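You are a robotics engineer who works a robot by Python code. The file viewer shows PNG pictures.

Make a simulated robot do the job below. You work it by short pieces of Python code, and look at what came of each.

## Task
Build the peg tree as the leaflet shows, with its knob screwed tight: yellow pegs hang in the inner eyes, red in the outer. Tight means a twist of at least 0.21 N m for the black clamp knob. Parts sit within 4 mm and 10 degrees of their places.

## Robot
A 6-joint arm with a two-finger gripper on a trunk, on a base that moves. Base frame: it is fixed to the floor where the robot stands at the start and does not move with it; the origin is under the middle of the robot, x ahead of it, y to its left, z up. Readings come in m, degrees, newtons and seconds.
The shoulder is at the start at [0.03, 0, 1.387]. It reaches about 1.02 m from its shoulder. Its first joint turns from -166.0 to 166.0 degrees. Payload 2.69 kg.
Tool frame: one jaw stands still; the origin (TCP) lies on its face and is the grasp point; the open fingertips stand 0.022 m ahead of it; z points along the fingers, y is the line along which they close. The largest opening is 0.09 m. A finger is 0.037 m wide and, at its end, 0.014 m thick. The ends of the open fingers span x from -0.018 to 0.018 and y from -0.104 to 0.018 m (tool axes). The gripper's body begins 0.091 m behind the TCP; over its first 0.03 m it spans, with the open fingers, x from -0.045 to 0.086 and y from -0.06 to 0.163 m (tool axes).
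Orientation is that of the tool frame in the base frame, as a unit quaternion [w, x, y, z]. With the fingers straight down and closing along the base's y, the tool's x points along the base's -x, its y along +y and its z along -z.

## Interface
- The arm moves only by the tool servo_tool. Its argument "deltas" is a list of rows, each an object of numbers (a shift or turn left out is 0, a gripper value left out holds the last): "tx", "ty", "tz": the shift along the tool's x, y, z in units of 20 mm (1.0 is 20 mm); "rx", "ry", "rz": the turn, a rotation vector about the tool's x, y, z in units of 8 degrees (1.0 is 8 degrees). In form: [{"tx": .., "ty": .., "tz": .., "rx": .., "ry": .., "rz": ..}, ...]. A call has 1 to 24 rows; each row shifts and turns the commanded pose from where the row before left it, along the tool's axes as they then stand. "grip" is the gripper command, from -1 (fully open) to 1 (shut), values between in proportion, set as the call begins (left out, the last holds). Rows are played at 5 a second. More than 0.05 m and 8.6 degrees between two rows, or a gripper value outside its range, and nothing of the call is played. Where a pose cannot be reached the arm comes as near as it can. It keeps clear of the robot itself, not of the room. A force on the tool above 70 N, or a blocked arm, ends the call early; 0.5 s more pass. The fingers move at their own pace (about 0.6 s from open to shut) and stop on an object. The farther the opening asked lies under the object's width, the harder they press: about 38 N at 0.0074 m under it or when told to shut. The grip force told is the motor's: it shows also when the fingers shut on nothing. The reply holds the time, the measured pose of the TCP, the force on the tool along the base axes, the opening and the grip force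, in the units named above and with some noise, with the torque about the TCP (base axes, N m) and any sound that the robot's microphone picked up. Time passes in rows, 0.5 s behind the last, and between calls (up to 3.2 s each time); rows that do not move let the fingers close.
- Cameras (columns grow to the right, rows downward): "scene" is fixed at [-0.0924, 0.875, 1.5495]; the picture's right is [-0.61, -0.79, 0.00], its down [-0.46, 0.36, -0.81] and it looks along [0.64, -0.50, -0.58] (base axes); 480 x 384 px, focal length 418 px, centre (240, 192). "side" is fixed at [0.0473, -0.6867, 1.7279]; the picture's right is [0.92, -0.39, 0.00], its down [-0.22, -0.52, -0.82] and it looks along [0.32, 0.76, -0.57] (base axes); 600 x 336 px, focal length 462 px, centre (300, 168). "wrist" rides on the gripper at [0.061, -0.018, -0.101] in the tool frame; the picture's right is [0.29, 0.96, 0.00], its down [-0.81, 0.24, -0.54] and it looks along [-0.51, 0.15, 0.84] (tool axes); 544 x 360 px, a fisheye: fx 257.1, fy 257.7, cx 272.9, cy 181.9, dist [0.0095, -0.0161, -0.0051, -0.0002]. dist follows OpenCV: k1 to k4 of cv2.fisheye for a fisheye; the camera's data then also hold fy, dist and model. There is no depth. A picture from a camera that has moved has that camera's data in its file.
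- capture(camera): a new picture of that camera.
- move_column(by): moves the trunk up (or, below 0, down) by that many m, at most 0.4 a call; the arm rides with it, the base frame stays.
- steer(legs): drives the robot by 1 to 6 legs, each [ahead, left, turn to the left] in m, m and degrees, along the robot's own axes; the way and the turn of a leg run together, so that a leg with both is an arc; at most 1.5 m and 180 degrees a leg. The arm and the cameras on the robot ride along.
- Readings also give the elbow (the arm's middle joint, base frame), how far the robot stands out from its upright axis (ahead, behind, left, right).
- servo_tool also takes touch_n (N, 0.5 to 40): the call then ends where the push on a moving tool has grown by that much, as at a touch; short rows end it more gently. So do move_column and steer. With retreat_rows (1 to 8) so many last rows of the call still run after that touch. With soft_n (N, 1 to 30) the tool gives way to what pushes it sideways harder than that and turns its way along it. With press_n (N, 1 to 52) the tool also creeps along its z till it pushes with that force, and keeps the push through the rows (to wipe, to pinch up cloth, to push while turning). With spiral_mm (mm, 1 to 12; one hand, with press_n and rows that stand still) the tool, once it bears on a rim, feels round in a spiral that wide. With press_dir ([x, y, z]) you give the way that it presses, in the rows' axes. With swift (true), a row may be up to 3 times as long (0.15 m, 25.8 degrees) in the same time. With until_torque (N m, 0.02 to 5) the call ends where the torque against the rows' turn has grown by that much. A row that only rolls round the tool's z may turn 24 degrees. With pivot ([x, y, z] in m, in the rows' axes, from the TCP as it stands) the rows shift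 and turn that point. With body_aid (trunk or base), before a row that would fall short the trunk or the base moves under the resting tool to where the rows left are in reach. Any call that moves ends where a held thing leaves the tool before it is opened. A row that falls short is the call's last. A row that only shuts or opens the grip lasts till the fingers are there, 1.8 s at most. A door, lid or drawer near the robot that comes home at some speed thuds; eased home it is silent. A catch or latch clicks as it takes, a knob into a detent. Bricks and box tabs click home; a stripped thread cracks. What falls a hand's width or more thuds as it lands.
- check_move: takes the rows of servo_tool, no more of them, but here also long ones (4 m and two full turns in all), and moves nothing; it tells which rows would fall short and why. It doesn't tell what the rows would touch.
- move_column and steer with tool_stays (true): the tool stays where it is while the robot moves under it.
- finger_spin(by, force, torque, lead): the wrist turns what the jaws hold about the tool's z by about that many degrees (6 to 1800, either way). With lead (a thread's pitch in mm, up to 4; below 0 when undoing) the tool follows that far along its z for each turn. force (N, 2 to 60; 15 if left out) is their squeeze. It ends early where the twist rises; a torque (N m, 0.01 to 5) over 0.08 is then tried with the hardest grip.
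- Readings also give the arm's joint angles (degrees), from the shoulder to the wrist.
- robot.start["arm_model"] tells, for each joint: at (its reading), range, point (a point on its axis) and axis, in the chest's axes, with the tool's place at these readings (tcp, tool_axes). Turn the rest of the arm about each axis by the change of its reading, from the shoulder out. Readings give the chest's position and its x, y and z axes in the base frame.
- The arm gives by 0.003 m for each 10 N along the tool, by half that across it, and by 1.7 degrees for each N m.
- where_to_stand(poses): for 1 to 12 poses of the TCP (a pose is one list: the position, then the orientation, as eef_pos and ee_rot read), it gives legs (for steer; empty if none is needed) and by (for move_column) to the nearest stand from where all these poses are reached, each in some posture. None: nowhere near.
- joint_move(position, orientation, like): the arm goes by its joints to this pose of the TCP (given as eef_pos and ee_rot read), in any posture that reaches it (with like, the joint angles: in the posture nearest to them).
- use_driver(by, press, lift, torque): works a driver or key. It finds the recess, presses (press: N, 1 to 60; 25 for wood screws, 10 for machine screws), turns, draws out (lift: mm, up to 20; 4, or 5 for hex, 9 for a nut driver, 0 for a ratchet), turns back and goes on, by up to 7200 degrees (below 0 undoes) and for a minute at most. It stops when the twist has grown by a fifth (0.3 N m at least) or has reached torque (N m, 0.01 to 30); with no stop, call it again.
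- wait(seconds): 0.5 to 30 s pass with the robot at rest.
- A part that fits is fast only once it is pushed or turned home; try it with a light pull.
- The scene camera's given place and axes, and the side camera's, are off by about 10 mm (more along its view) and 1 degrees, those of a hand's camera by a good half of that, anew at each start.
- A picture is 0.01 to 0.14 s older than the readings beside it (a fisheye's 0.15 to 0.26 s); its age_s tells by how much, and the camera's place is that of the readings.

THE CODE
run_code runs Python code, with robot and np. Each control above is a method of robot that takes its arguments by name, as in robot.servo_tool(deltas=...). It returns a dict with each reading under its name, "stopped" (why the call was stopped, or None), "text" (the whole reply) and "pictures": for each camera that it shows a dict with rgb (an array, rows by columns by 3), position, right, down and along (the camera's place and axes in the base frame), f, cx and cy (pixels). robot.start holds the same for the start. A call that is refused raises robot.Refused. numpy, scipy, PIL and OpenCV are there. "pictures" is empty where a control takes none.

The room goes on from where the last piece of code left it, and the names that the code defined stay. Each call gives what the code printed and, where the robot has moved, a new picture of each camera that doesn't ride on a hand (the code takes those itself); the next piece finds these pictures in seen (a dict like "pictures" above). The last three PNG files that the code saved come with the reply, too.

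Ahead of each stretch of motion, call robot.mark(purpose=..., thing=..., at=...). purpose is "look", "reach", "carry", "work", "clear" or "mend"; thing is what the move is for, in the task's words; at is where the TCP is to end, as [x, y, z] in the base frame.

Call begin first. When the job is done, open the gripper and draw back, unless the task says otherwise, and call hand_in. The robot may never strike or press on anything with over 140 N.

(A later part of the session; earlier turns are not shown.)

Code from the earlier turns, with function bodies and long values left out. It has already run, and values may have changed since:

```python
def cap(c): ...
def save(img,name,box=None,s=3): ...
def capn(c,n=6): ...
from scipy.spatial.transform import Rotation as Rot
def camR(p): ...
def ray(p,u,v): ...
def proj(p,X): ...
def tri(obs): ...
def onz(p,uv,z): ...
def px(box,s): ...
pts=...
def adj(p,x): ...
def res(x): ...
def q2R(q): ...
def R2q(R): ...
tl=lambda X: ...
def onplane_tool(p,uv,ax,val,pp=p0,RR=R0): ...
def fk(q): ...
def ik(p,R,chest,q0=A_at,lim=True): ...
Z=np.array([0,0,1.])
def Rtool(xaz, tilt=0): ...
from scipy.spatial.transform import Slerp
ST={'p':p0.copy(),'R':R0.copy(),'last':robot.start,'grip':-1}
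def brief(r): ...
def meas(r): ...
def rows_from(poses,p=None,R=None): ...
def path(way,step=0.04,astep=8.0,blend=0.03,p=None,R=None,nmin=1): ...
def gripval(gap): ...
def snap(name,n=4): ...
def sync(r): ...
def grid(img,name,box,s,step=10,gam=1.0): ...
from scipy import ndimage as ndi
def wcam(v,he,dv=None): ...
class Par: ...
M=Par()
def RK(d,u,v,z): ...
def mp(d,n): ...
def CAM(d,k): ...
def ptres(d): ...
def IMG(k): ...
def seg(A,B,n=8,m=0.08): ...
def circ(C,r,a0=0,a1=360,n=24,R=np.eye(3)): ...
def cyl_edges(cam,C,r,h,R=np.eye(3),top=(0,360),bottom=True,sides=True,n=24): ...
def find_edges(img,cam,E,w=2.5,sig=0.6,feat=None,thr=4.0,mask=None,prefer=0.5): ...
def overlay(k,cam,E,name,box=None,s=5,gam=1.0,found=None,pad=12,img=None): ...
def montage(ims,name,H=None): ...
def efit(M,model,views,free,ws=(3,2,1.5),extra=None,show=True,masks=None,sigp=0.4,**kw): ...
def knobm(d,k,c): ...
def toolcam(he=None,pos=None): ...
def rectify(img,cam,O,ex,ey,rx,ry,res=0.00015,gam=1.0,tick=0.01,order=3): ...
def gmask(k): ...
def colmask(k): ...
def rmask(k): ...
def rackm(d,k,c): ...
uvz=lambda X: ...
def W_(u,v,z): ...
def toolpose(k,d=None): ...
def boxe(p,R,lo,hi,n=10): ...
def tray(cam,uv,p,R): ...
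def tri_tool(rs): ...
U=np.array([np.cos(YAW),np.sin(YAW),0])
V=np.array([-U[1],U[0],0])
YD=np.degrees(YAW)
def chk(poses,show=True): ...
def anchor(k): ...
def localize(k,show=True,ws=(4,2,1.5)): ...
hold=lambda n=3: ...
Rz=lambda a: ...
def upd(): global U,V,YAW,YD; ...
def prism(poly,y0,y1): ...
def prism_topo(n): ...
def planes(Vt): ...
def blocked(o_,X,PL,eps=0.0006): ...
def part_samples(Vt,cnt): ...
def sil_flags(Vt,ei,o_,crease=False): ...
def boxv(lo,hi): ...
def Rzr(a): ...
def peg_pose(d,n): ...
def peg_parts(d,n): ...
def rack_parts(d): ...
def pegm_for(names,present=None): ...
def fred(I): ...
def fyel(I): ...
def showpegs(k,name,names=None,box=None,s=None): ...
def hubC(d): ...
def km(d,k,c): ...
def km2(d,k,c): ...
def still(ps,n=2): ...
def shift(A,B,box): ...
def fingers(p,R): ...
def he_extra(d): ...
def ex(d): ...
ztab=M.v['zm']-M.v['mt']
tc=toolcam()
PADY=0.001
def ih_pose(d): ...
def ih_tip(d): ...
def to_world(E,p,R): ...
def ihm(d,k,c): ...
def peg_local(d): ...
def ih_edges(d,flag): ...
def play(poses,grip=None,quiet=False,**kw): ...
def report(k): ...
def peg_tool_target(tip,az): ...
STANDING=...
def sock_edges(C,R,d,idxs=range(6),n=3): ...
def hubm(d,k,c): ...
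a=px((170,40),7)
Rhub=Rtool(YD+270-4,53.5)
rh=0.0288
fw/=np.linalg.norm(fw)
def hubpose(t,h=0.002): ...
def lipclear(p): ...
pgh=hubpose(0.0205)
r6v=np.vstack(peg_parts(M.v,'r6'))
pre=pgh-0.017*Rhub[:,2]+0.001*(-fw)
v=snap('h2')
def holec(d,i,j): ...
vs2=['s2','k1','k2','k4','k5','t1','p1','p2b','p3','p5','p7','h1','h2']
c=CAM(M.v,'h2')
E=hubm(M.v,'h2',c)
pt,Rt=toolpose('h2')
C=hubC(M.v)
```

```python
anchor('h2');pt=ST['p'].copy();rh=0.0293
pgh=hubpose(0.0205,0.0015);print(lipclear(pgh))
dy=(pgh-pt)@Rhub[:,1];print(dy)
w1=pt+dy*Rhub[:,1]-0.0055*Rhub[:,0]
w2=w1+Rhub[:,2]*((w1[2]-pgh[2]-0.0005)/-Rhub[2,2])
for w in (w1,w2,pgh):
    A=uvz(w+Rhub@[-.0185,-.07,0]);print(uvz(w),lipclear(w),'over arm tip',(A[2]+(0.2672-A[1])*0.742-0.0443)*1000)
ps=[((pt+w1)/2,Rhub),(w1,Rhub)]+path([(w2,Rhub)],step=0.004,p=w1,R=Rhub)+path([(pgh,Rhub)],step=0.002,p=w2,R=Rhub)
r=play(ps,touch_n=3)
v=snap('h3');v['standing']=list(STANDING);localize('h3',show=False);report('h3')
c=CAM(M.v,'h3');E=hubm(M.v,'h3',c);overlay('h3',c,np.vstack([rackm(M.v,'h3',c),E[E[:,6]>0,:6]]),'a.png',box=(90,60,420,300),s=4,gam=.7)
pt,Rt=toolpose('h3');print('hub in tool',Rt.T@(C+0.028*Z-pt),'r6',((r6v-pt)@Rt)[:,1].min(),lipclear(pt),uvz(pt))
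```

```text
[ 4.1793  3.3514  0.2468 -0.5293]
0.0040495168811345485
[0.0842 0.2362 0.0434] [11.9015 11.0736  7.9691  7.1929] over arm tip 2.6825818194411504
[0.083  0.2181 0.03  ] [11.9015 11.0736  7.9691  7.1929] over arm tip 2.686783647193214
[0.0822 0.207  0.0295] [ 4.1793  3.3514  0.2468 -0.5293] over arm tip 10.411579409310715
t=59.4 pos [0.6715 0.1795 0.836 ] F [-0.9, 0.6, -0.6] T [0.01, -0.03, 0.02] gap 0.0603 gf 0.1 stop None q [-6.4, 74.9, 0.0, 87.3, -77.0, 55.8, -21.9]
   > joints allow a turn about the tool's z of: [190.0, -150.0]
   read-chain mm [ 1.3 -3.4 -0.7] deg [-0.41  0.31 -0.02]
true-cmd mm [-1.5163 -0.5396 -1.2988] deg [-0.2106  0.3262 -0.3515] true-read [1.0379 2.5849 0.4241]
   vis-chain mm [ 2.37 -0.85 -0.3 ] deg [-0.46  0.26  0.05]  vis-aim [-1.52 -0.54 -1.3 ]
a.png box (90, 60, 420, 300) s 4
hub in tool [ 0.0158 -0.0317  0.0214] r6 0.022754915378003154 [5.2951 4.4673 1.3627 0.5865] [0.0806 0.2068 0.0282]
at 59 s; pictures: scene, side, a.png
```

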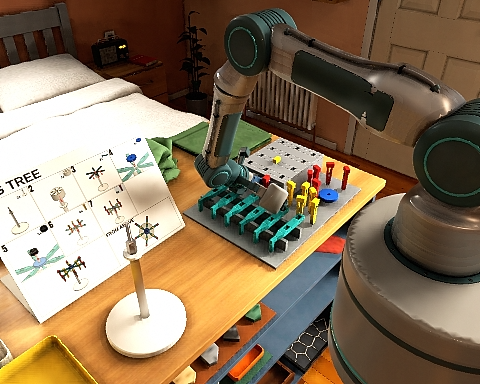

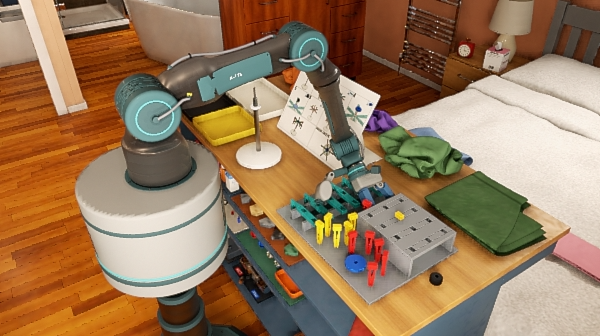

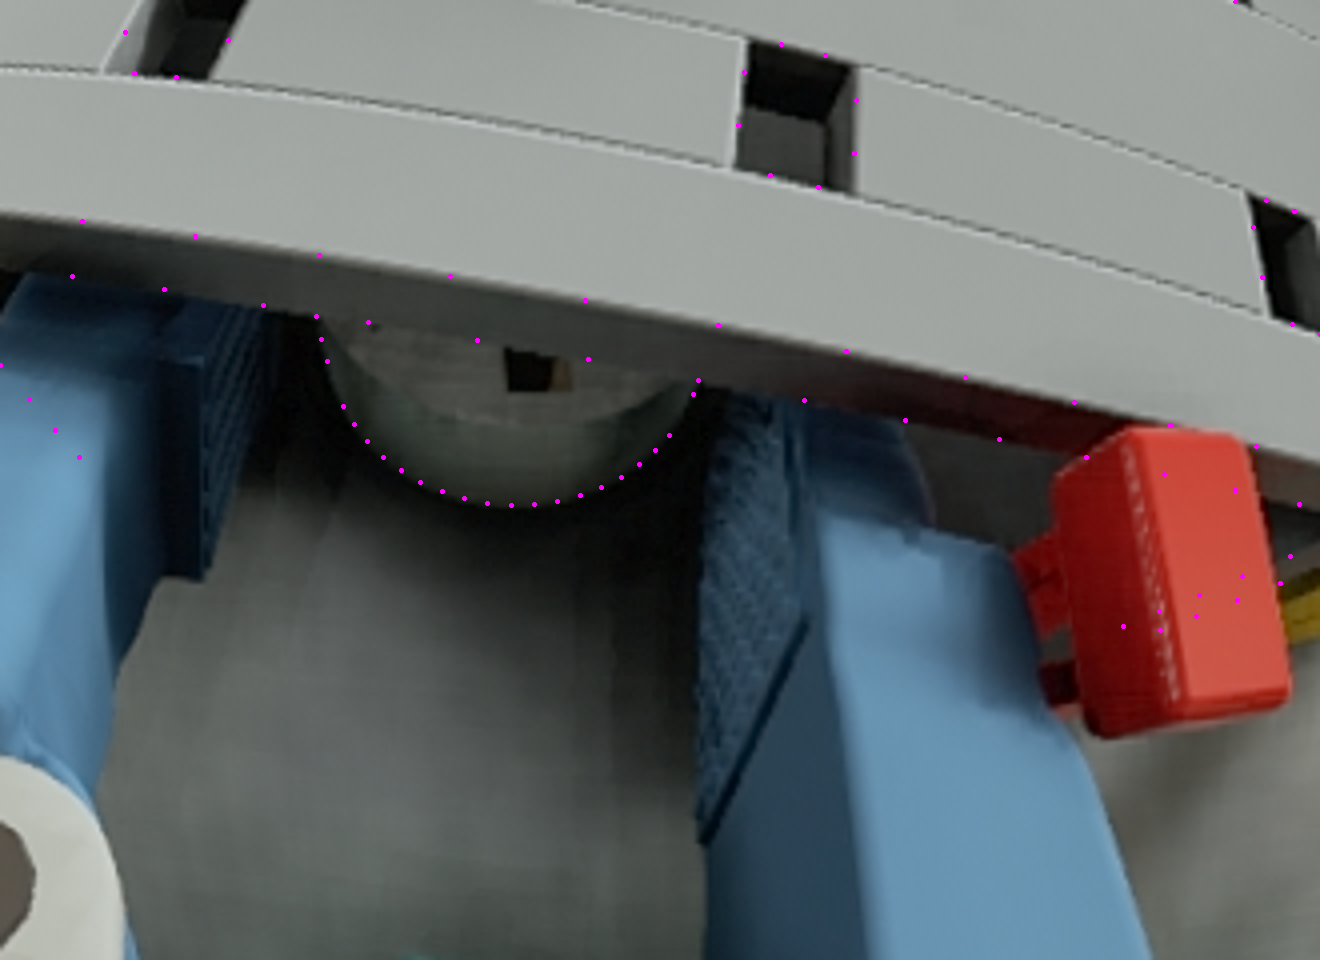

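```python
anchor('h3');pt,Rt=ST['p'].copy(),ST['R'].copy()
r=play([(pt-0.002*Rt[:,1]+0.0005*fw,Rt)],quiet=True)
r=play(hold(3),grip=gripval(0.046))
v=snap('h4');v['standing']=list(STANDING);localize('h4',show=False);report('h4')
c=CAM(M.v,'h4');E=hubm(M.v,'h4',c);overlay('h4',c,np.vstack([rackm(M.v,'h4',c),E[E[:,6]>0,:6]]),'a.png',box=(90,60,420,300),s=4,gam=.6)
```

```text
t=61.1 pos [0.6733 0.1803 0.8368] F [0.1, 0.1, 0.7] T [-0.05, 0.0, 0.03] gap 0.0558 gf 37.7 stop None q [-6.4, 75.0, 0.0, 86.8, -76.7, 56.0, -22.4]
   > mean force: [-0.13, 0.04, 0.02]
   > joints allow a turn about the tool's z of: [190.0, -150.0]
   read-chain mm [ 1.1 -2.4  0.1] deg [-0.6   0.41 -0.17]
true-cmd mm [-0.7771 -0.3898  0.5355] deg [-0.0991  0.0169  0.0131] true-read [0.5071 1.1222 0.1475]
   vis-chain mm [ 1.6  -1.24  0.23] deg [-0.56  0.28  0.06]  vis-aim [-0.78 -0.39  0.54]
a.png box (90, 60, 420, 300) s 4
at 61 s; pictures: scene, side, a.png
```

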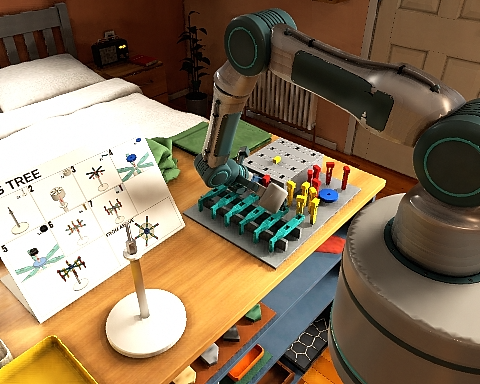

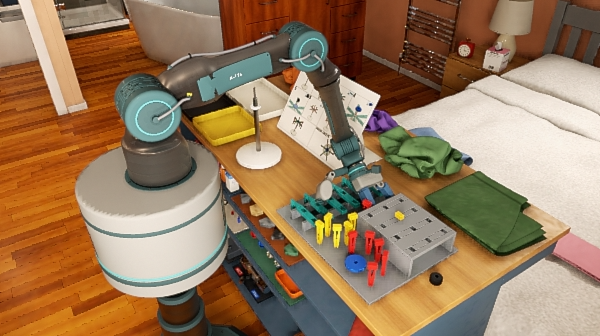

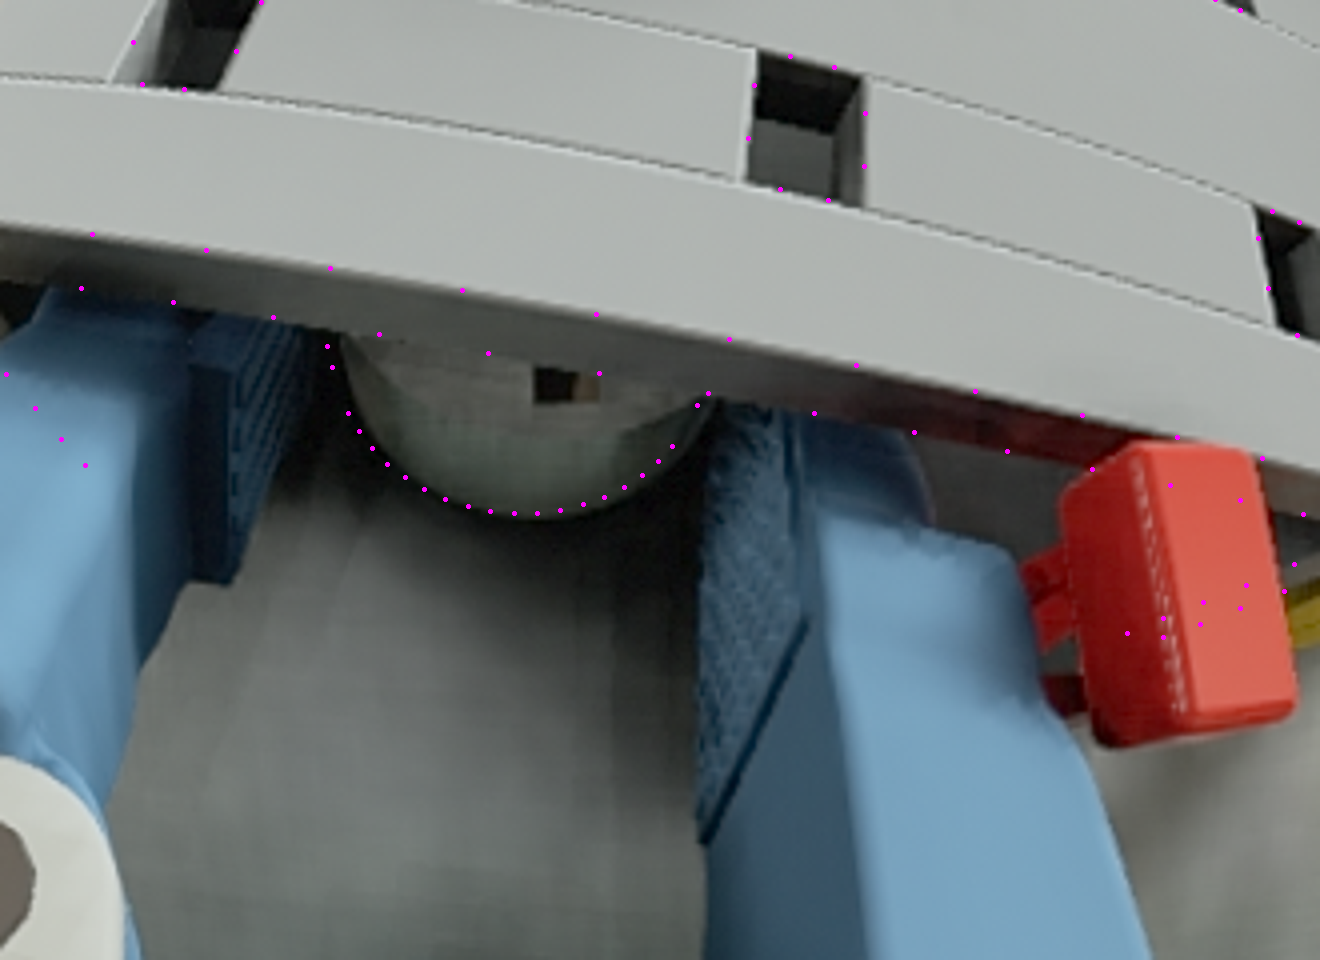

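```python
F=efit(M,lambda d,k,c:hubm(d,k,c),['h4'],['hub'],ws=(4,2,1.5),thr=2.5,masks=gmask)
anchor('h4');pt,Rt=ST['p'].copy(),ST['R'].copy();C=hubC(M.v)
vz=lambda X:np.array([uvz(x)[1:] for x in X])*1000
def rect_t(y,x0,x1,z0,z1): return vz([pt+Rt@[x,y,z] for x,z in((x0,z0),(x1,z0),(x1,z1),(x0,z1))])
hv=uvz(C)[1]*1000
mov=[rect_t(0.008,-.0185,.0185,-.09,.022),rect_t(-0.065,-.0185,.0185,-.09,.022),rect_t(-0.065,0,.025,-.006,.018),rect_t(0.0,-.045,.03,-.12,-.091),np.array([[hv-29.5,0],[hv+29.5,0],[hv+29.5,32.5],[hv-29.5,32.5]])]
obs=[np.array([[100,60.2],[213.1,60.2],[213.1,70.4],[100,70.4]]),np.array([[267.2,32],[410,32],[410,44.3],[267.2,44.3]])]
piv=np.array([hv,28.])
def psd(Pq,A):  # signed distance of points to convex polygon
    e=np.roll(A,-1,-2)-A;w=Pq[...,:,None,:]-A[...,None,:,:];t=np.clip((w*e[...,None,:,:]).sum(-1)/(e*e).sum(-1)[...,None,:],0,1)
    d=np.linalg.norm(w-t[...,None]*e[...,None,:,:],axis=-1).min(-1);cr=e[...,None,:,0]*w[...,1]-e[...,None,:,1]*w[...,0]
    return np.where((cr>0).all(-1)|(cr<0).all(-1),-d,d)
def clear(q):
    q=np.atleast_2d(q);a=np.radians(q[:,2]);Rm=np.stack([np.c_[np.cos(a),-np.sin(a)],np.c_[np.sin(a),np.cos(a)]],1);out=[]
    for i,m in enumerate(mov):
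        Pm=np.einsum('nij,kj->nki',Rm,m-piv)+piv+q[:,None,:2]
        for o_ in obs:
            Ob=np.broadcast_to(o_,Pm.shape);out.append(np.minimum(psd(Pm,Ob).min(1),psd(Ob,Pm).min(1)))
        out.append(Pm[...,1].min(1)+5)
    return np.min(out,0)
for dv_ in range(0,101,6):
    g=np.array([(dv_,z,a) for z in np.arange(0,80,1.) for a in np.arange(0,45,1.5)]);cl=clear(g);j=np.argmax(np.minimum(cl,9)-0.01*g[:,2]-0.005*g[:,1]);print(g[j],round(cl[j],1))
```

```text
rms 0.7411866416691826
   hub [0.1081 0.1778] +- [0.0001 0.0001]
  used {'h4': (22, 26)}
[ 0. 79.  0.] 8.6
[ 6. 79.  0.] 8.6
[12. 79.  0.] 8.6
[18. 79.  0.] 8.6
[24. 79.  0.] 8.6
[30. 79.  0.] 8.6
[36. 79.  0.] 8.6
[42. 79.  0.] 8.6
[48. 79.  0.] 8.6
[54. 79.  0.] 8.6
[60. 79. 27.] 9.1
[66. 77. 15.] 9.1
[72.  59.   7.5] 9.0
[78. 54.  0.] 9.7
[84. 54.  0.] 9.7
[90. 54.  0.] 9.7
[96. 54.  0.] 9.7
at 61 s; pictures: none, as the robot has not moved
```

```python
gv=np.arange(0,92,1.5);gz=np.arange(0,70,1.);ga=np.arange(0,42,1.5)
Gd=np.stack(np.meshgrid(gv,gz,ga,indexing='ij'),-1);CL=np.concatenate([clear(x) for x in np.array_split(Gd.reshape(-1,3),20)]).reshape(Gd.shape[:3])
import heapq
def plan():
    s=(0,0,0);D_={s:0};prev={};Q=[(0,s)]
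    nb=[(a,b,c) for a in(0,1) for b in(-1,0,1,2) for c in(-1,0,1) if (a,b,c)!=(0,0,0)]
    while Q:
        d,n=heapq.heappop(Q)
        if d>D_[n]: continue
        if gv[n[0]]>=84 and gz[n[1]]>=58:
            out=[n]
            while out[-1] in prev: out.append(prev[out[-1]])
            return out[::-1]
        for a,b,c in nb:
            m=(n[0]+a,n[1]+b,n[2]+c)
            if min(m)<0 or m[0]>=len(gv) or m[1]>=len(gz) or m[2]>=len(ga) or CL[m]<-0.5: continue
            w=np.sqrt((1.5*a)**2+b*b+(1.5*c)**2)*(1+8*np.exp(-CL[m]/1.5))
            if d+w<D_.get(m,1e18): D_[m]=d+w;prev[m]=n;heapq.heappush(Q,(d+w,m))
pl=plan()
for n in pl[::3]+[pl[-1]]: print(Gd[n],round(CL[n],1))
```

```text
[0. 0. 0.] 0.1
[4.5 0.  0. ] 1.9
[9. 0. 3.] 3.3
[13.5  2.   4.5] 3.6
[18.   3.   7.5] 3.7
[22.5  3.   9. ] 3.3
[27.  3. 12.] 2.5
[31.5  5.  15. ] 2.6
[36.  8. 18.] 3.2
[40.5 11.  22.5] 4.0
[45. 16. 27.] 4.5
[46.5 21.  31.5] 3.1
[49.5 27.  36. ] 3.7
[54. 33. 39.] 6.6
[58.5 36.  39. ] 6.8
[63. 40. 39.] 6.9
[67.5 44.  39. ] 7.2
[72. 50. 39.] 9.2
[76.5 53.  39. ] 8.7
[81. 56. 39.] 8.2
[84. 58. 39.] 7.8
at 61 s; pictures: none, as the robot has not moved
```

```python
def floor(q):
    q=np.atleast_2d(q);a=np.radians(q[:,2]);m=mov[-1]-piv
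    return (np.sin(a)[:,None]*m[:,0]+np.cos(a)[:,None]*m[:,1]+piv[1]+q[:,1:2]).min(1)
FL=floor(Gd.reshape(-1,3)).reshape(CL.shape);CL=np.where(FL<np.minimum(0.15*Gd[...,0],1.2)-1e-6,-9,CL)
pl=np.array([Gd[n] for n in plan()])
sm=ndi.gaussian_filter1d(pl,1.5,axis=0,mode='nearest');sm[0]=0
s=np.r_[0,np.cumsum(np.linalg.norm(np.diff(sm,axis=0)*[1,1,1.3],axis=1))];ss=np.linspace(0,s[-1],25)[1:]
Q=np.array([np.interp(ss,s,sm[:,k]) for k in range(3)]).T
print(np.c_[Q,clear(Q),floor(Q)].round(1))
pv=C+0.028*Z
def hubpath(q):
    Rr=Rot.from_rotvec(U*np.radians(q[2])).as_matrix()
    return pv+Rr@(pt-pv)+q[0]/1000*V+q[1]/1000*Z+min(q[0],45)/1000*0.12*U,Rr@Rt
ps=[hubpath(q) for q in Q];print(ps[-1][1])
print('r6 clearance',min(((r6v-p)@R)[:,1].min() for p,R in ps))
if clear(Q[2:]).min()>1.5 and chk(ps):
    robot.mark(purpose='carry',thing='hub',at=[0.463,0.678,1.03])
    r=play(ps,touch_n=4)
    v=snap('h5');v['standing']=list(STANDING);localize('h5',show=False);report('h5')
    grid(IMG('h5'),'a.png',(0,0,544,360),2.5,gam=.8)
```

```text
[[ 5.1  1.2  0.1  2.   1.2]
 [ 9.7  2.4  1.5  2.9  1.6]
 [14.1  3.5  3.6  3.5  1.7]
 [18.9  4.5  4.9  2.7  2.1]
 [23.4  5.1  6.9  1.7  1.8]
 [27.6  6.2  9.1  1.3  1.9]
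 [31.3  7.3 11.8  2.1  1.8]
 [34.4  8.4 14.9  2.8  1.7]
 [37.4 10.  17.9  3.2  2.3]
 [40.4 12.1 20.9  3.7  3.4]
 [43.1 14.8 23.6  4.   5.3]
 [45.3 17.8 26.4  4.   7.6]
 [46.4 20.7 29.6  3.4  9.8]
 [47.3 23.5 32.9  2.1 12. ]
 [49.4 26.7 35.7  3.6 14.8]
 [52.  30.2 37.8  5.9 18. ]
 [55.5 33.8 38.9  6.9 21.5]
 [59.6 37.  39.   6.9 24.7]
 [63.6 40.4 39.   6.9 28.1]
 [67.3 44.  39.   7.  31.7]
 [70.7 48.  39.   8.4 35.7]
 [74.5 51.6 39.   8.8 39.2]
 [78.8 54.5 39.   8.4 42.2]
 [83.1 57.4 39.   7.9 45.1]]
[[ 0.1418 -0.9898 -0.0165]
 [-0.9563 -0.1326 -0.2606]
 [ 0.2557  0.0527 -0.9653]]
r6 clearance 0.02269446749548805
at 61 s; pictures: none, as the robot has not moved
```

```python
if chk(ps):
    robot.mark(purpose='carry',thing='hub',at=[0.463,0.678,1.03])
    r=play(ps,touch_n=4)
    v=snap('h5');v['standing']=list(STANDING);localize('h5',show=False);report('h5')
    grid(IMG('h5'),'a.png',(0,0,544,360),2.5,gam=.8)
```

```text
every row is in reach
t=66.4 pos [0.664  0.2567 0.9113] F [0.1, -0.3, -0.2] T [0.0, -0.02, -0.02] gap 0.0558 gf 37.5 stop None q [-0.8, 55.4, 0.0, 96.4, -28.1, 32.6, -72.5]
   > joints allow a turn about the tool's z of: [240.0, -100.0]
   read-chain mm [ 1.1 -1.3 -1.1] deg [-0.11  0.34  0.12]
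true-cmd mm [ 0.3117 -1.4458 -2.7892] deg [0.3738 0.0041 0.0097] true-read [ 1.1373 -0.6194 -2.1764]
   vis-chain mm [ 2.19 -1.96 -3.26] deg [-0.19  0.28  0.08]  vis-aim [ 0.31 -1.45 -2.79]
at 66 s; pictures: scene, side, a.png
```

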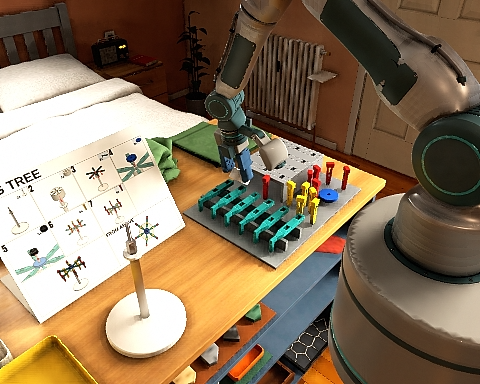

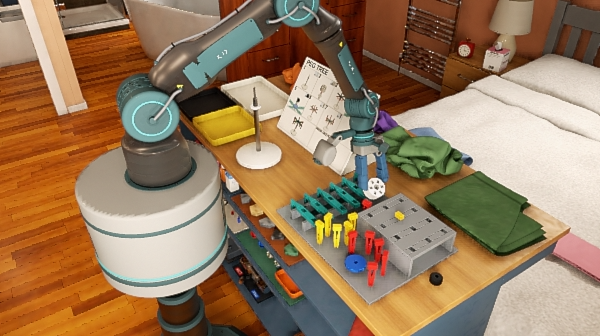

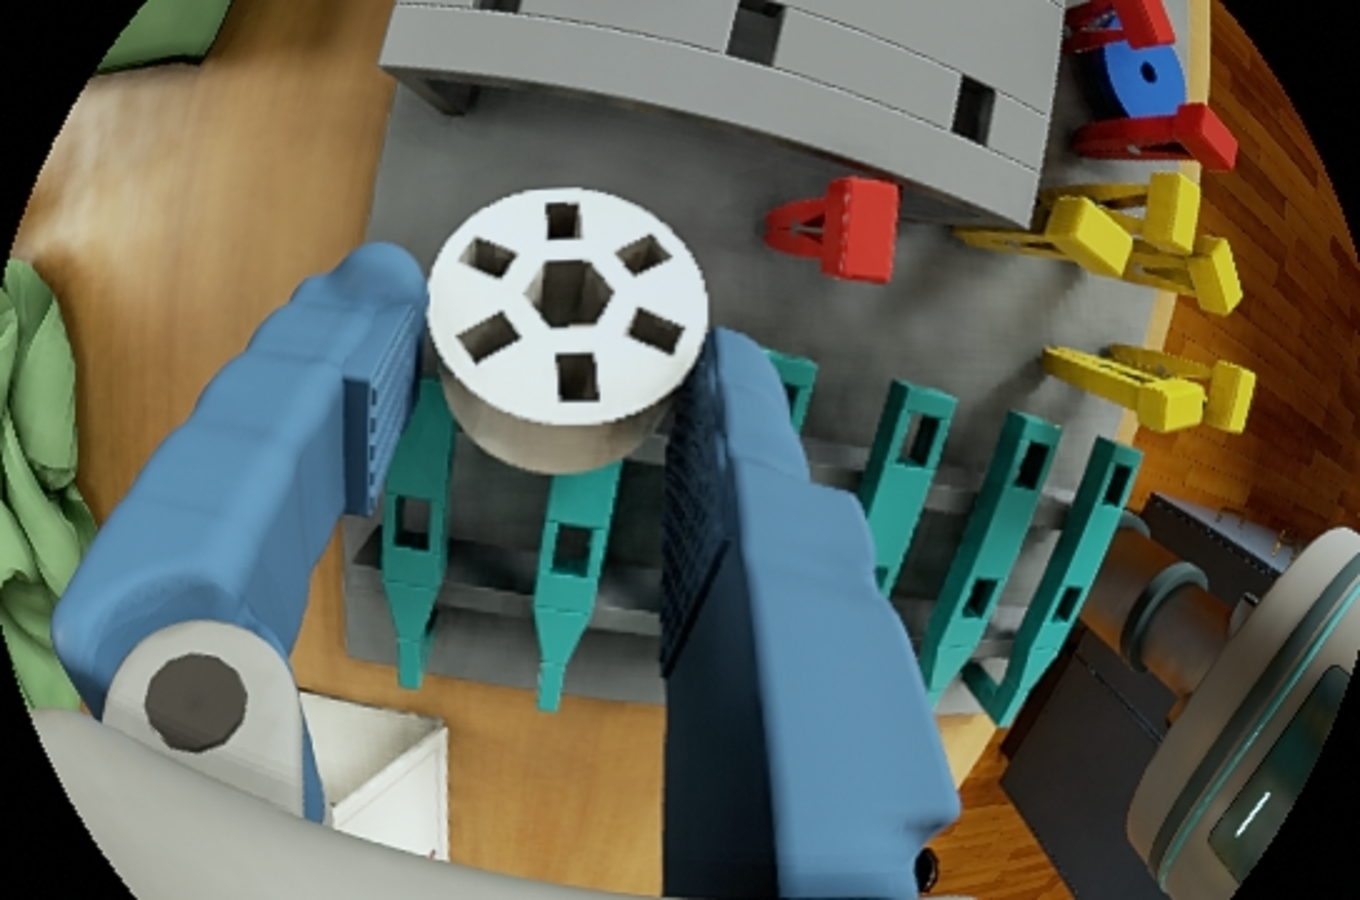

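```python
pt4,Rt4=toolpose('h4');C=hubC(M.v)
RH0=Rt4.T@Rzr(M.v['hubyaw']+M.v['rk'][2]);top0=Rt4.T@(C+0.030*Z-pt4);print(top0)
M.add('hh',np.r_[top0,0,0,0],[.0015,.001,.0015,.1,.1,.1]);M.add('hex',0.0103);M.add('hd',[0.0293,0.030],[.0004,.003]);M.add('sock',M.v['sock'],[.002,.002,.002])
def hh_pose(d): return d['hh'][:3],RH0@Rot.from_rotvec(d['hh'][3:]).as_matrix()
def hex_edges(C,R,rc,n=3,m=0.2):
    q=[C+R@[rc*np.cos(a),rc*np.sin(a),0] for a in np.radians(30+60*np.arange(7))]
    return np.vstack([seg(q[i],q[i+1],n,m) for i in range(6)])
def hub_edges(top,R,d,c): return np.vstack([cyl_edges(c,top-d['hd'][1]*R[:,2],d['hd'][0],d['hd'][1],R,n=36,sides=False),sock_edges(top,R,d),hex_edges(top,R,d['hex'])])
def hhm(d,k,c):
    pt,Rt=toolpose(k);p,R=hh_pose(d);return hub_edges(pt+Rt@p,Rt@R,d,c)
a=px((0,0),2.5);c=CAM(M.v,'h5')
obs_=np.array([a(577,378),a(657,331),a(644,254),a(563,221),a(488,257),a(488,337)])
def f_(d):
    pt,Rt=toolpose('h5');p,R=hh_pose(d);X=np.array([pt+Rt@(p+R@Rzr(i*np.pi/3)@[0.0193,0,0]) for i in range(6)]);return (proj(c,X)-obs_).ravel()/0.5
print(f_(M.v));M.fit(f_,['hh'],loss='linear')
F=efit(M,hhm,['h5'],['hh','hd','sock','hex'],ws=(3,2,1.5),masks=gmask,thr=6)
overlay('h5',c,hhm(M.v,'h5',c),'a.png',s=8)
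Pn={c:capn(c,16) for c in ['scene','side']}
montage([grid(Pn['scene']['rgb'],'/tmp/t.png',(112,215,152,270),16,gam=1.3),grid(Pn['side']['rgb'],'/tmp/t.png',(240,80,272,120),22)],'b.png')
cS,cD=CAM(M.v,'S'),CAM(M.v,'D')
for n in ('stand_top','collar','stand_foot'): print(n,tri([(cS,pts[n][0][1]),(cD,pts[n][1][1])]))
```

```text
[ 0.0166 -0.0284  0.0201]
[-1.0338 -3.8125 -3.2477 -1.1316 -1.0373  0.8243  1.7758 -0.35    1.4935 -1.1552  1.2589 -3.1488]
rms 0.5910320204354405
   hh [ 0.0172 -0.0281  0.0174  0.0089  0.0081  0.014 ] +- [0.0003 0.0001 0.0008 0.0176 0.0167 0.0076]
rms 0.5141987505518345
   hh [ 0.0166 -0.0283  0.0191 -0.0001  0.0041  0.0158] +- [0.0004 0.0001 0.0011 0.0032 0.004  0.0023]
   hd [0.0296 0.03  ] +- [0.0003 0.0006]
   sock [0.0195 0.0106 0.0077] +- [0.0002 0.0001 0.0001]
   hex 0.00949 +- 0.00011
  used {'h5': (137, 144)}
a.png box (158, 62, 294, 201) s 8
stand_top (array([0.4689, 0.6819, 1.0801]), [array([-0.2, -0.3]), array([-0.1,  0.2])])
collar (array([0.4705, 0.6825, 1.0057]), [array([-0.2, -0.3]), array([-0.1,  0.2])])
stand_foot (array([0.4688, 0.6828, 0.8275]), [array([-0.3, -0.4]), array([-0.2,  0.2])])
at 66 s; pictures: a.png, t.png, b.png
```

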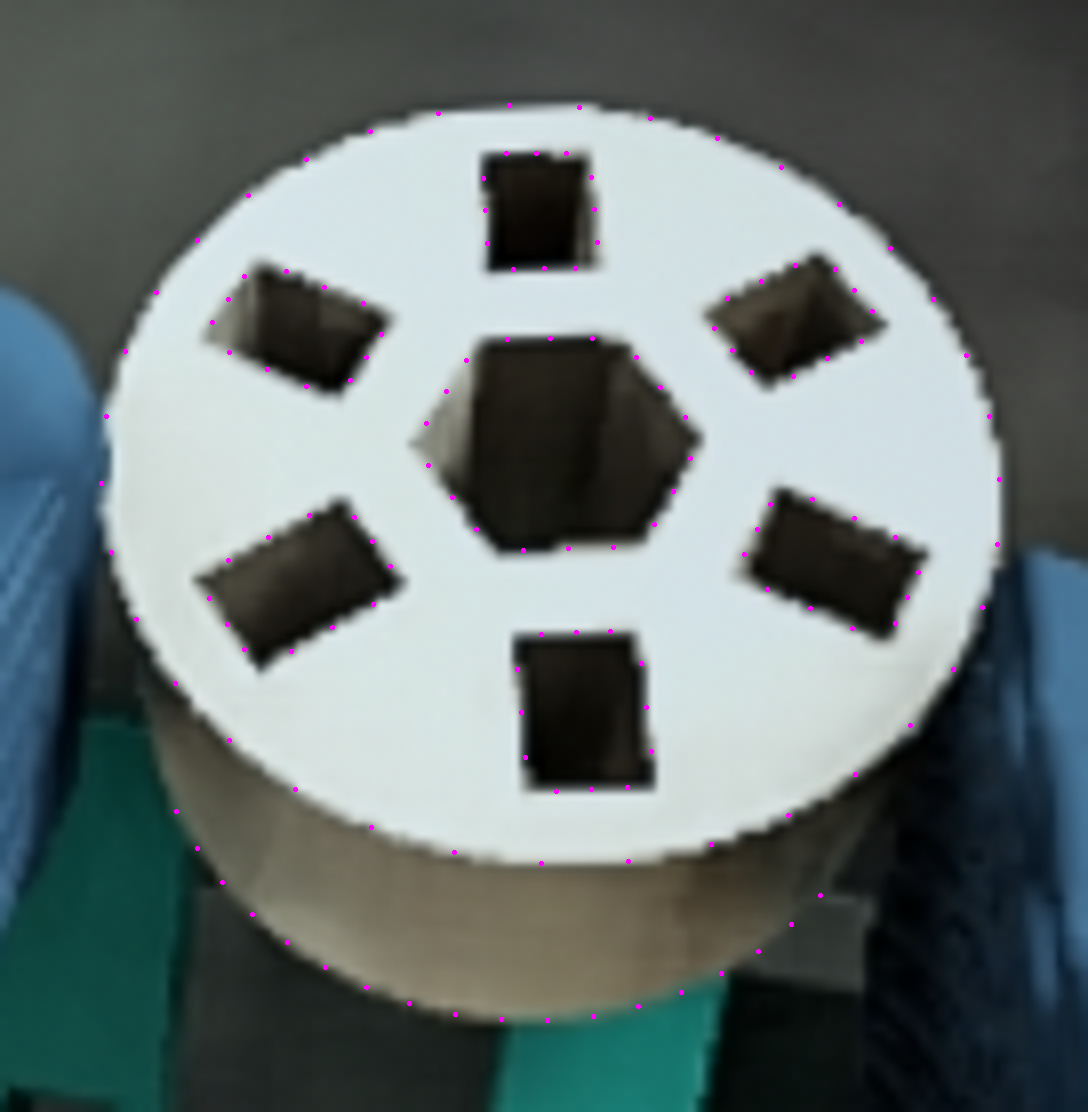

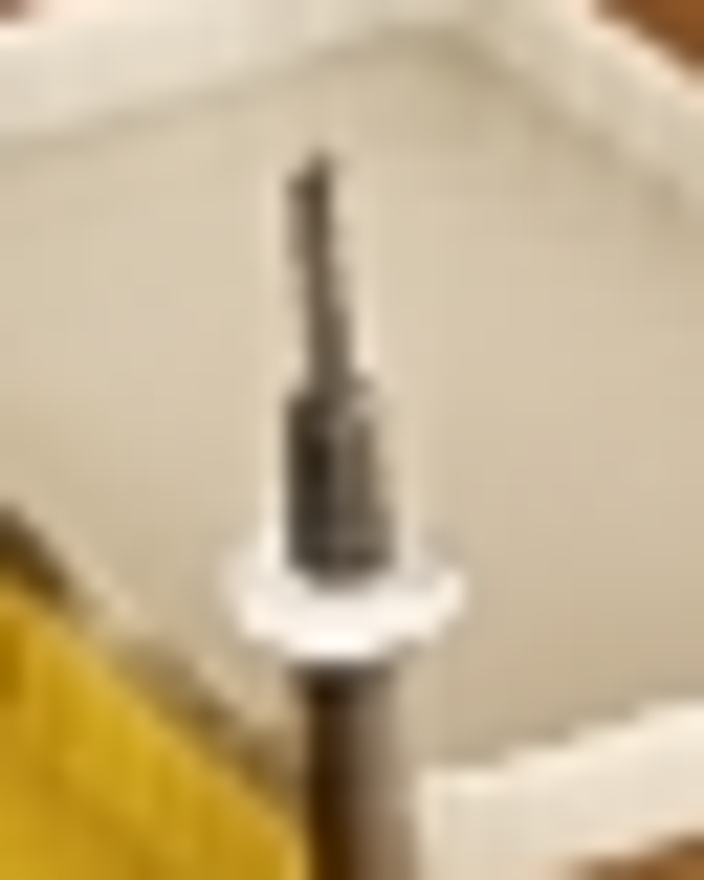

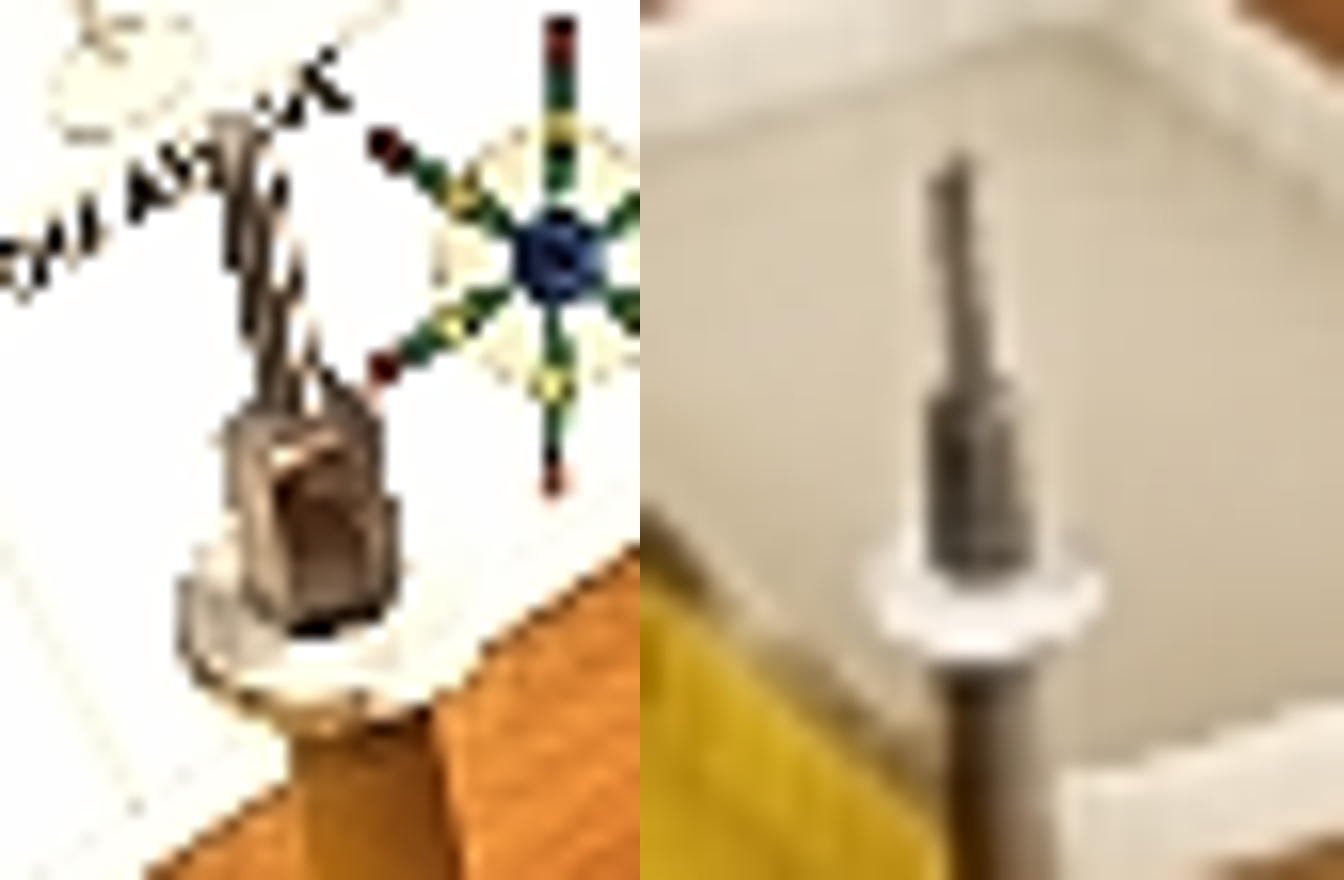

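```python
POST=np.array([0.469,0.6825,0])
def hub_target(bottom,az):
    p,R=hh_pose(M.v);Rt=Rzr(np.radians(az))@R.T
    return bottom+M.v['hd'][1]*Z-Rt@p,Rt
ST['p']=ST['p']+np.array([0.3,-1,-1])/1000
ph,Rh=hub_target(POST+[0,0,1.10],114);fw=Rh[:,2]*[1,1,0];fw/=np.linalg.norm(fw);ph=ph+0.045*fw;print(ph,Rh)
Rm=Slerp([0,1],Rot.from_matrix([ST['R'],Rh]))
ps=still(path([(ST['p']+[-0.005,0.02,0.06],Rm(0.1).as_matrix()),(np.array([0.54,0.47,1.125]),Rm(0.7).as_matrix()),(ph,Rh)],step=0.035,astep=6,blend=0.06),2);print(len(ps))
if chk(ps):
    r=play(ps);v=snap('g1');M.add('dv_g1',np.zeros(6),[.001]*3+[.0015]*3)
    grid(IMG('g1'),'a.png',(0,0,544,360),2.5);grid(IMG('g1'),'b.png',(170,150,280,300),8)
```

```text
[0.4425 0.6601 1.1283] [[ 0.0629 -0.9954  0.0719]
 [-0.5909 -0.0952 -0.8011]
 [ 0.8043  0.0079 -0.5942]]
19
every row is in reach
t=70.3 pos [0.4439 0.6616 1.1321] F [-0.4, -0.3, -0.9] T [-0.03, 0.04, -0.03] gap 0.0558 gf 37.4 stop None q [-58.6, 48.0, 0.0, 84.0, -28.3, 94.4, -26.6]
   > mean force: [0.1, 0.24, -0.44]
   > joints allow a turn about the tool's z of: [200.0, -140.0]
   read-chain mm [ 4.2  1.9 -0.5] deg [-0.16  0.26  0.11]
at 70 s; pictures: scene, side, a.png, b.png
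```

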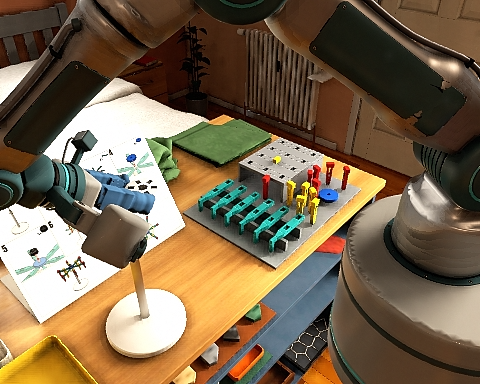

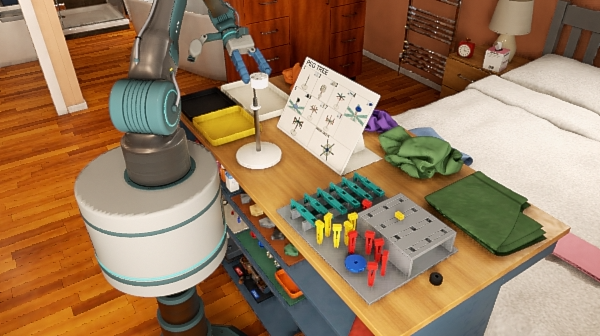

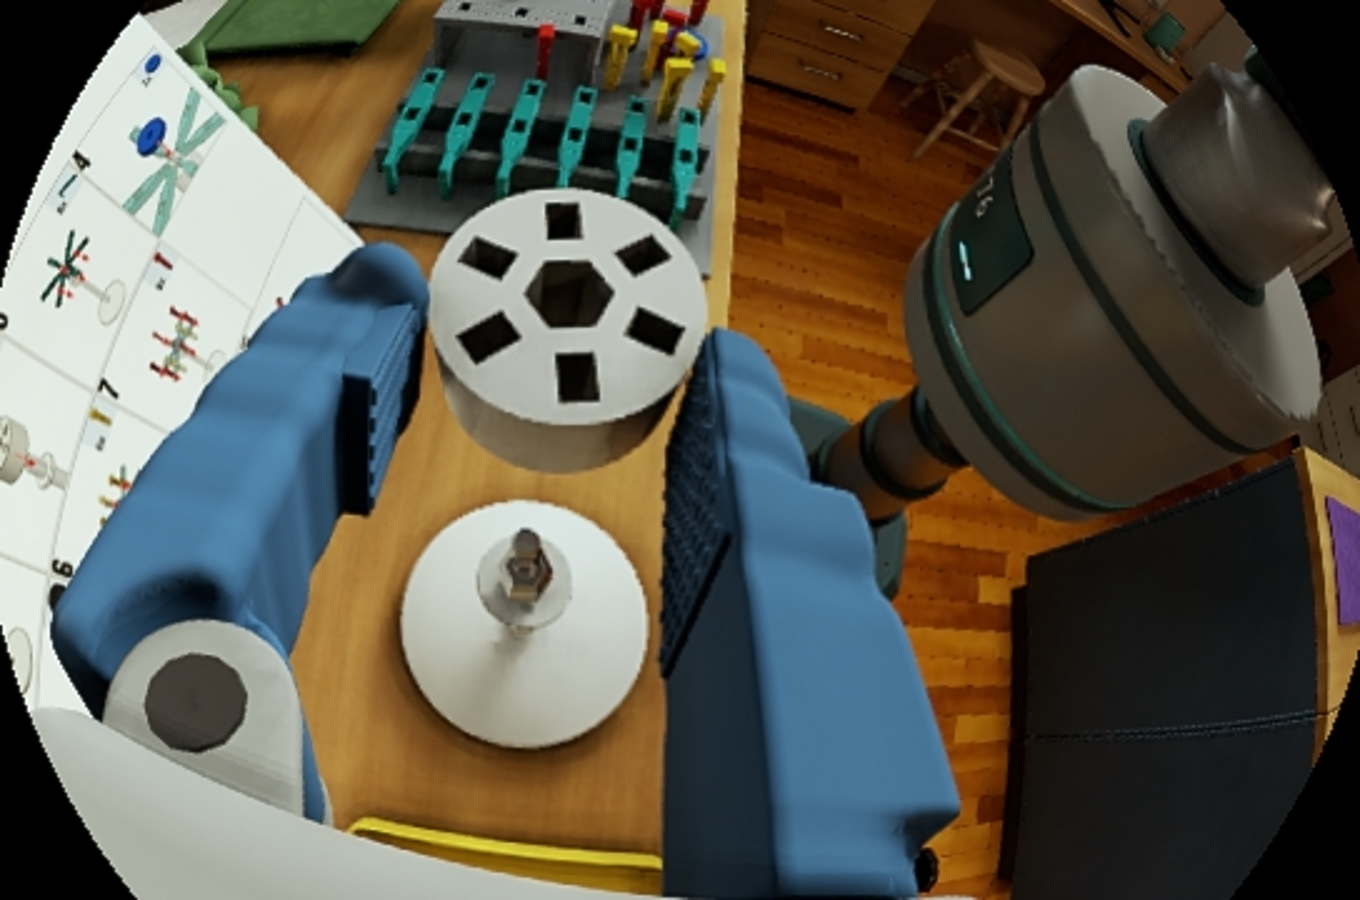

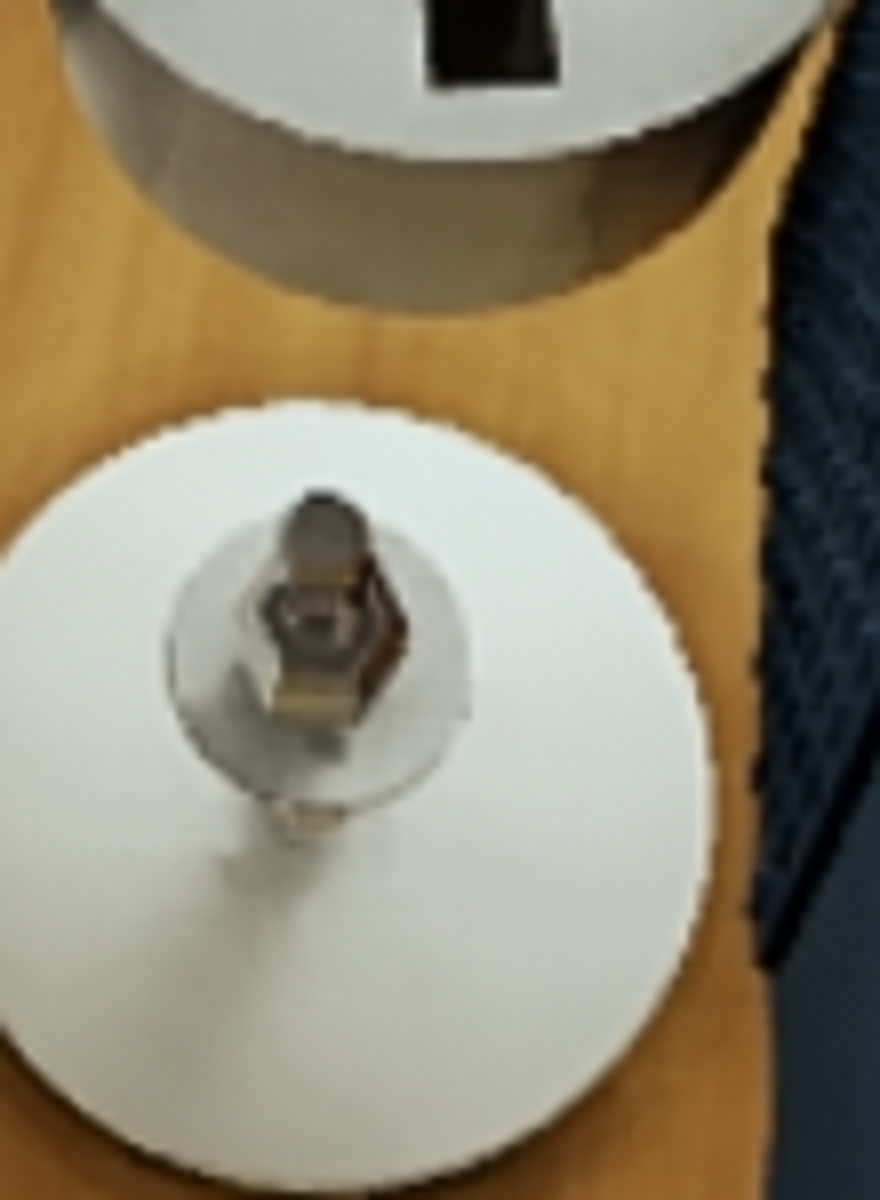

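```python
M.add('post',POST[:2]);M.add('foot',[0.085,0.822],[.005,.005]);M.add('collar',[0.017,1.008],[.003,.003]);M.add('stud',[0.0035,1.080],[.001,.003]);M.add('hz',1.033,.003);M.add('pyaw',np.radians(108));M.add('phex',[0.0088,0.006],[.001,.001])
def PZ(d,z): return np.r_[d['post'],z]
c=CAM(M.v,'g1');a=px((170,150),8)
for n,uv,z in [('foot',px((0,0),2.5)(524,624),0.822),('collar',a(318,664),1.008),('stud',a(325,533),1.08),('hex',a(320,625),1.035)]: print(n,onz(c,uv,z))
M.v['post']=onz(c,a(318,664),1.008)[:2]
def standm(d,k,c):
    if k in('S','D'): return np.vstack([cyl_edges(c,PZ(d,d['foot'][1]),d['foot'][0],0,top=(75,285),bottom=False,sides=False,n=30),circ(PZ(d,ztab),d['foot'][0],*(lambda az:(az-60,az+60))(np.degrees(np.arctan2(*(c['position'][:2]-d['post'])[::-1]))),n=14),cyl_edges(c,PZ(d,0.85),0.009,0.13,top=None,bottom=False)])
    return np.vstack([circ(PZ(d,d['foot'][1]),d['foot'][0],n=48),circ(PZ(d,d['collar'][1]),d['collar'][0],n=24)])
F=efit(M,standm,['g1'],['post','foot','collar'],ws=(4,2.5,1.5),thr=3,masks=gmask)
def postm(d): 
    R=Rzr(d['pyaw']);return np.vstack([hex_edges(PZ(d,d['hz']-0.004),R,d['phex'][0]),hex_edges(PZ(d,d['hz']),R,d['phex'][1]),circ(PZ(d,d['stud'][1]),d['stud'][0],n=12)])
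overlay('g1',c,np.vstack([standm(M.v,'g1',c),postm(M.v)]),'a.png',box=(155,195,265,305),s=9)
v=snap('g1',24)
rectify(IMG('g1'),c,PZ(M.v,1.033),[1,0,0],[0,1,0],(-0.02,0.02),(-0.02,0.02),res=0.00004,tick=0.005,gam=0.8).save('b.png')
montage([overlay(k,CAM(M.v,k),np.vstack([standm(M.v,k,CAM(M.v,k)),postm(M.v),circ(PZ(M.v,M.v['collar'][1]),M.v['collar'][0])]),None,s=s_) for k,s_ in(('S',6),('D',9))],'c.png')
```

```text
foot [0.4671 0.6852 0.822 ]
collar [0.467 0.683 1.008]
stud [0.4667 0.6819 1.08  ]
hex [0.4669 0.6826 1.035 ]
rms 0.9238715525842265
   post [0.467  0.6837] +- [0.0001 0.0003]
   foot [0.0824 0.8177] +- [0.0007 0.0038]
   collar [0.0178 1.0106] +- [0.0002 0.0022]
  used {'g1': (71, 72)}
a.png box (155, 195, 265, 305) s 9
at 70 s; pictures: a.png, b.png, c.png
```

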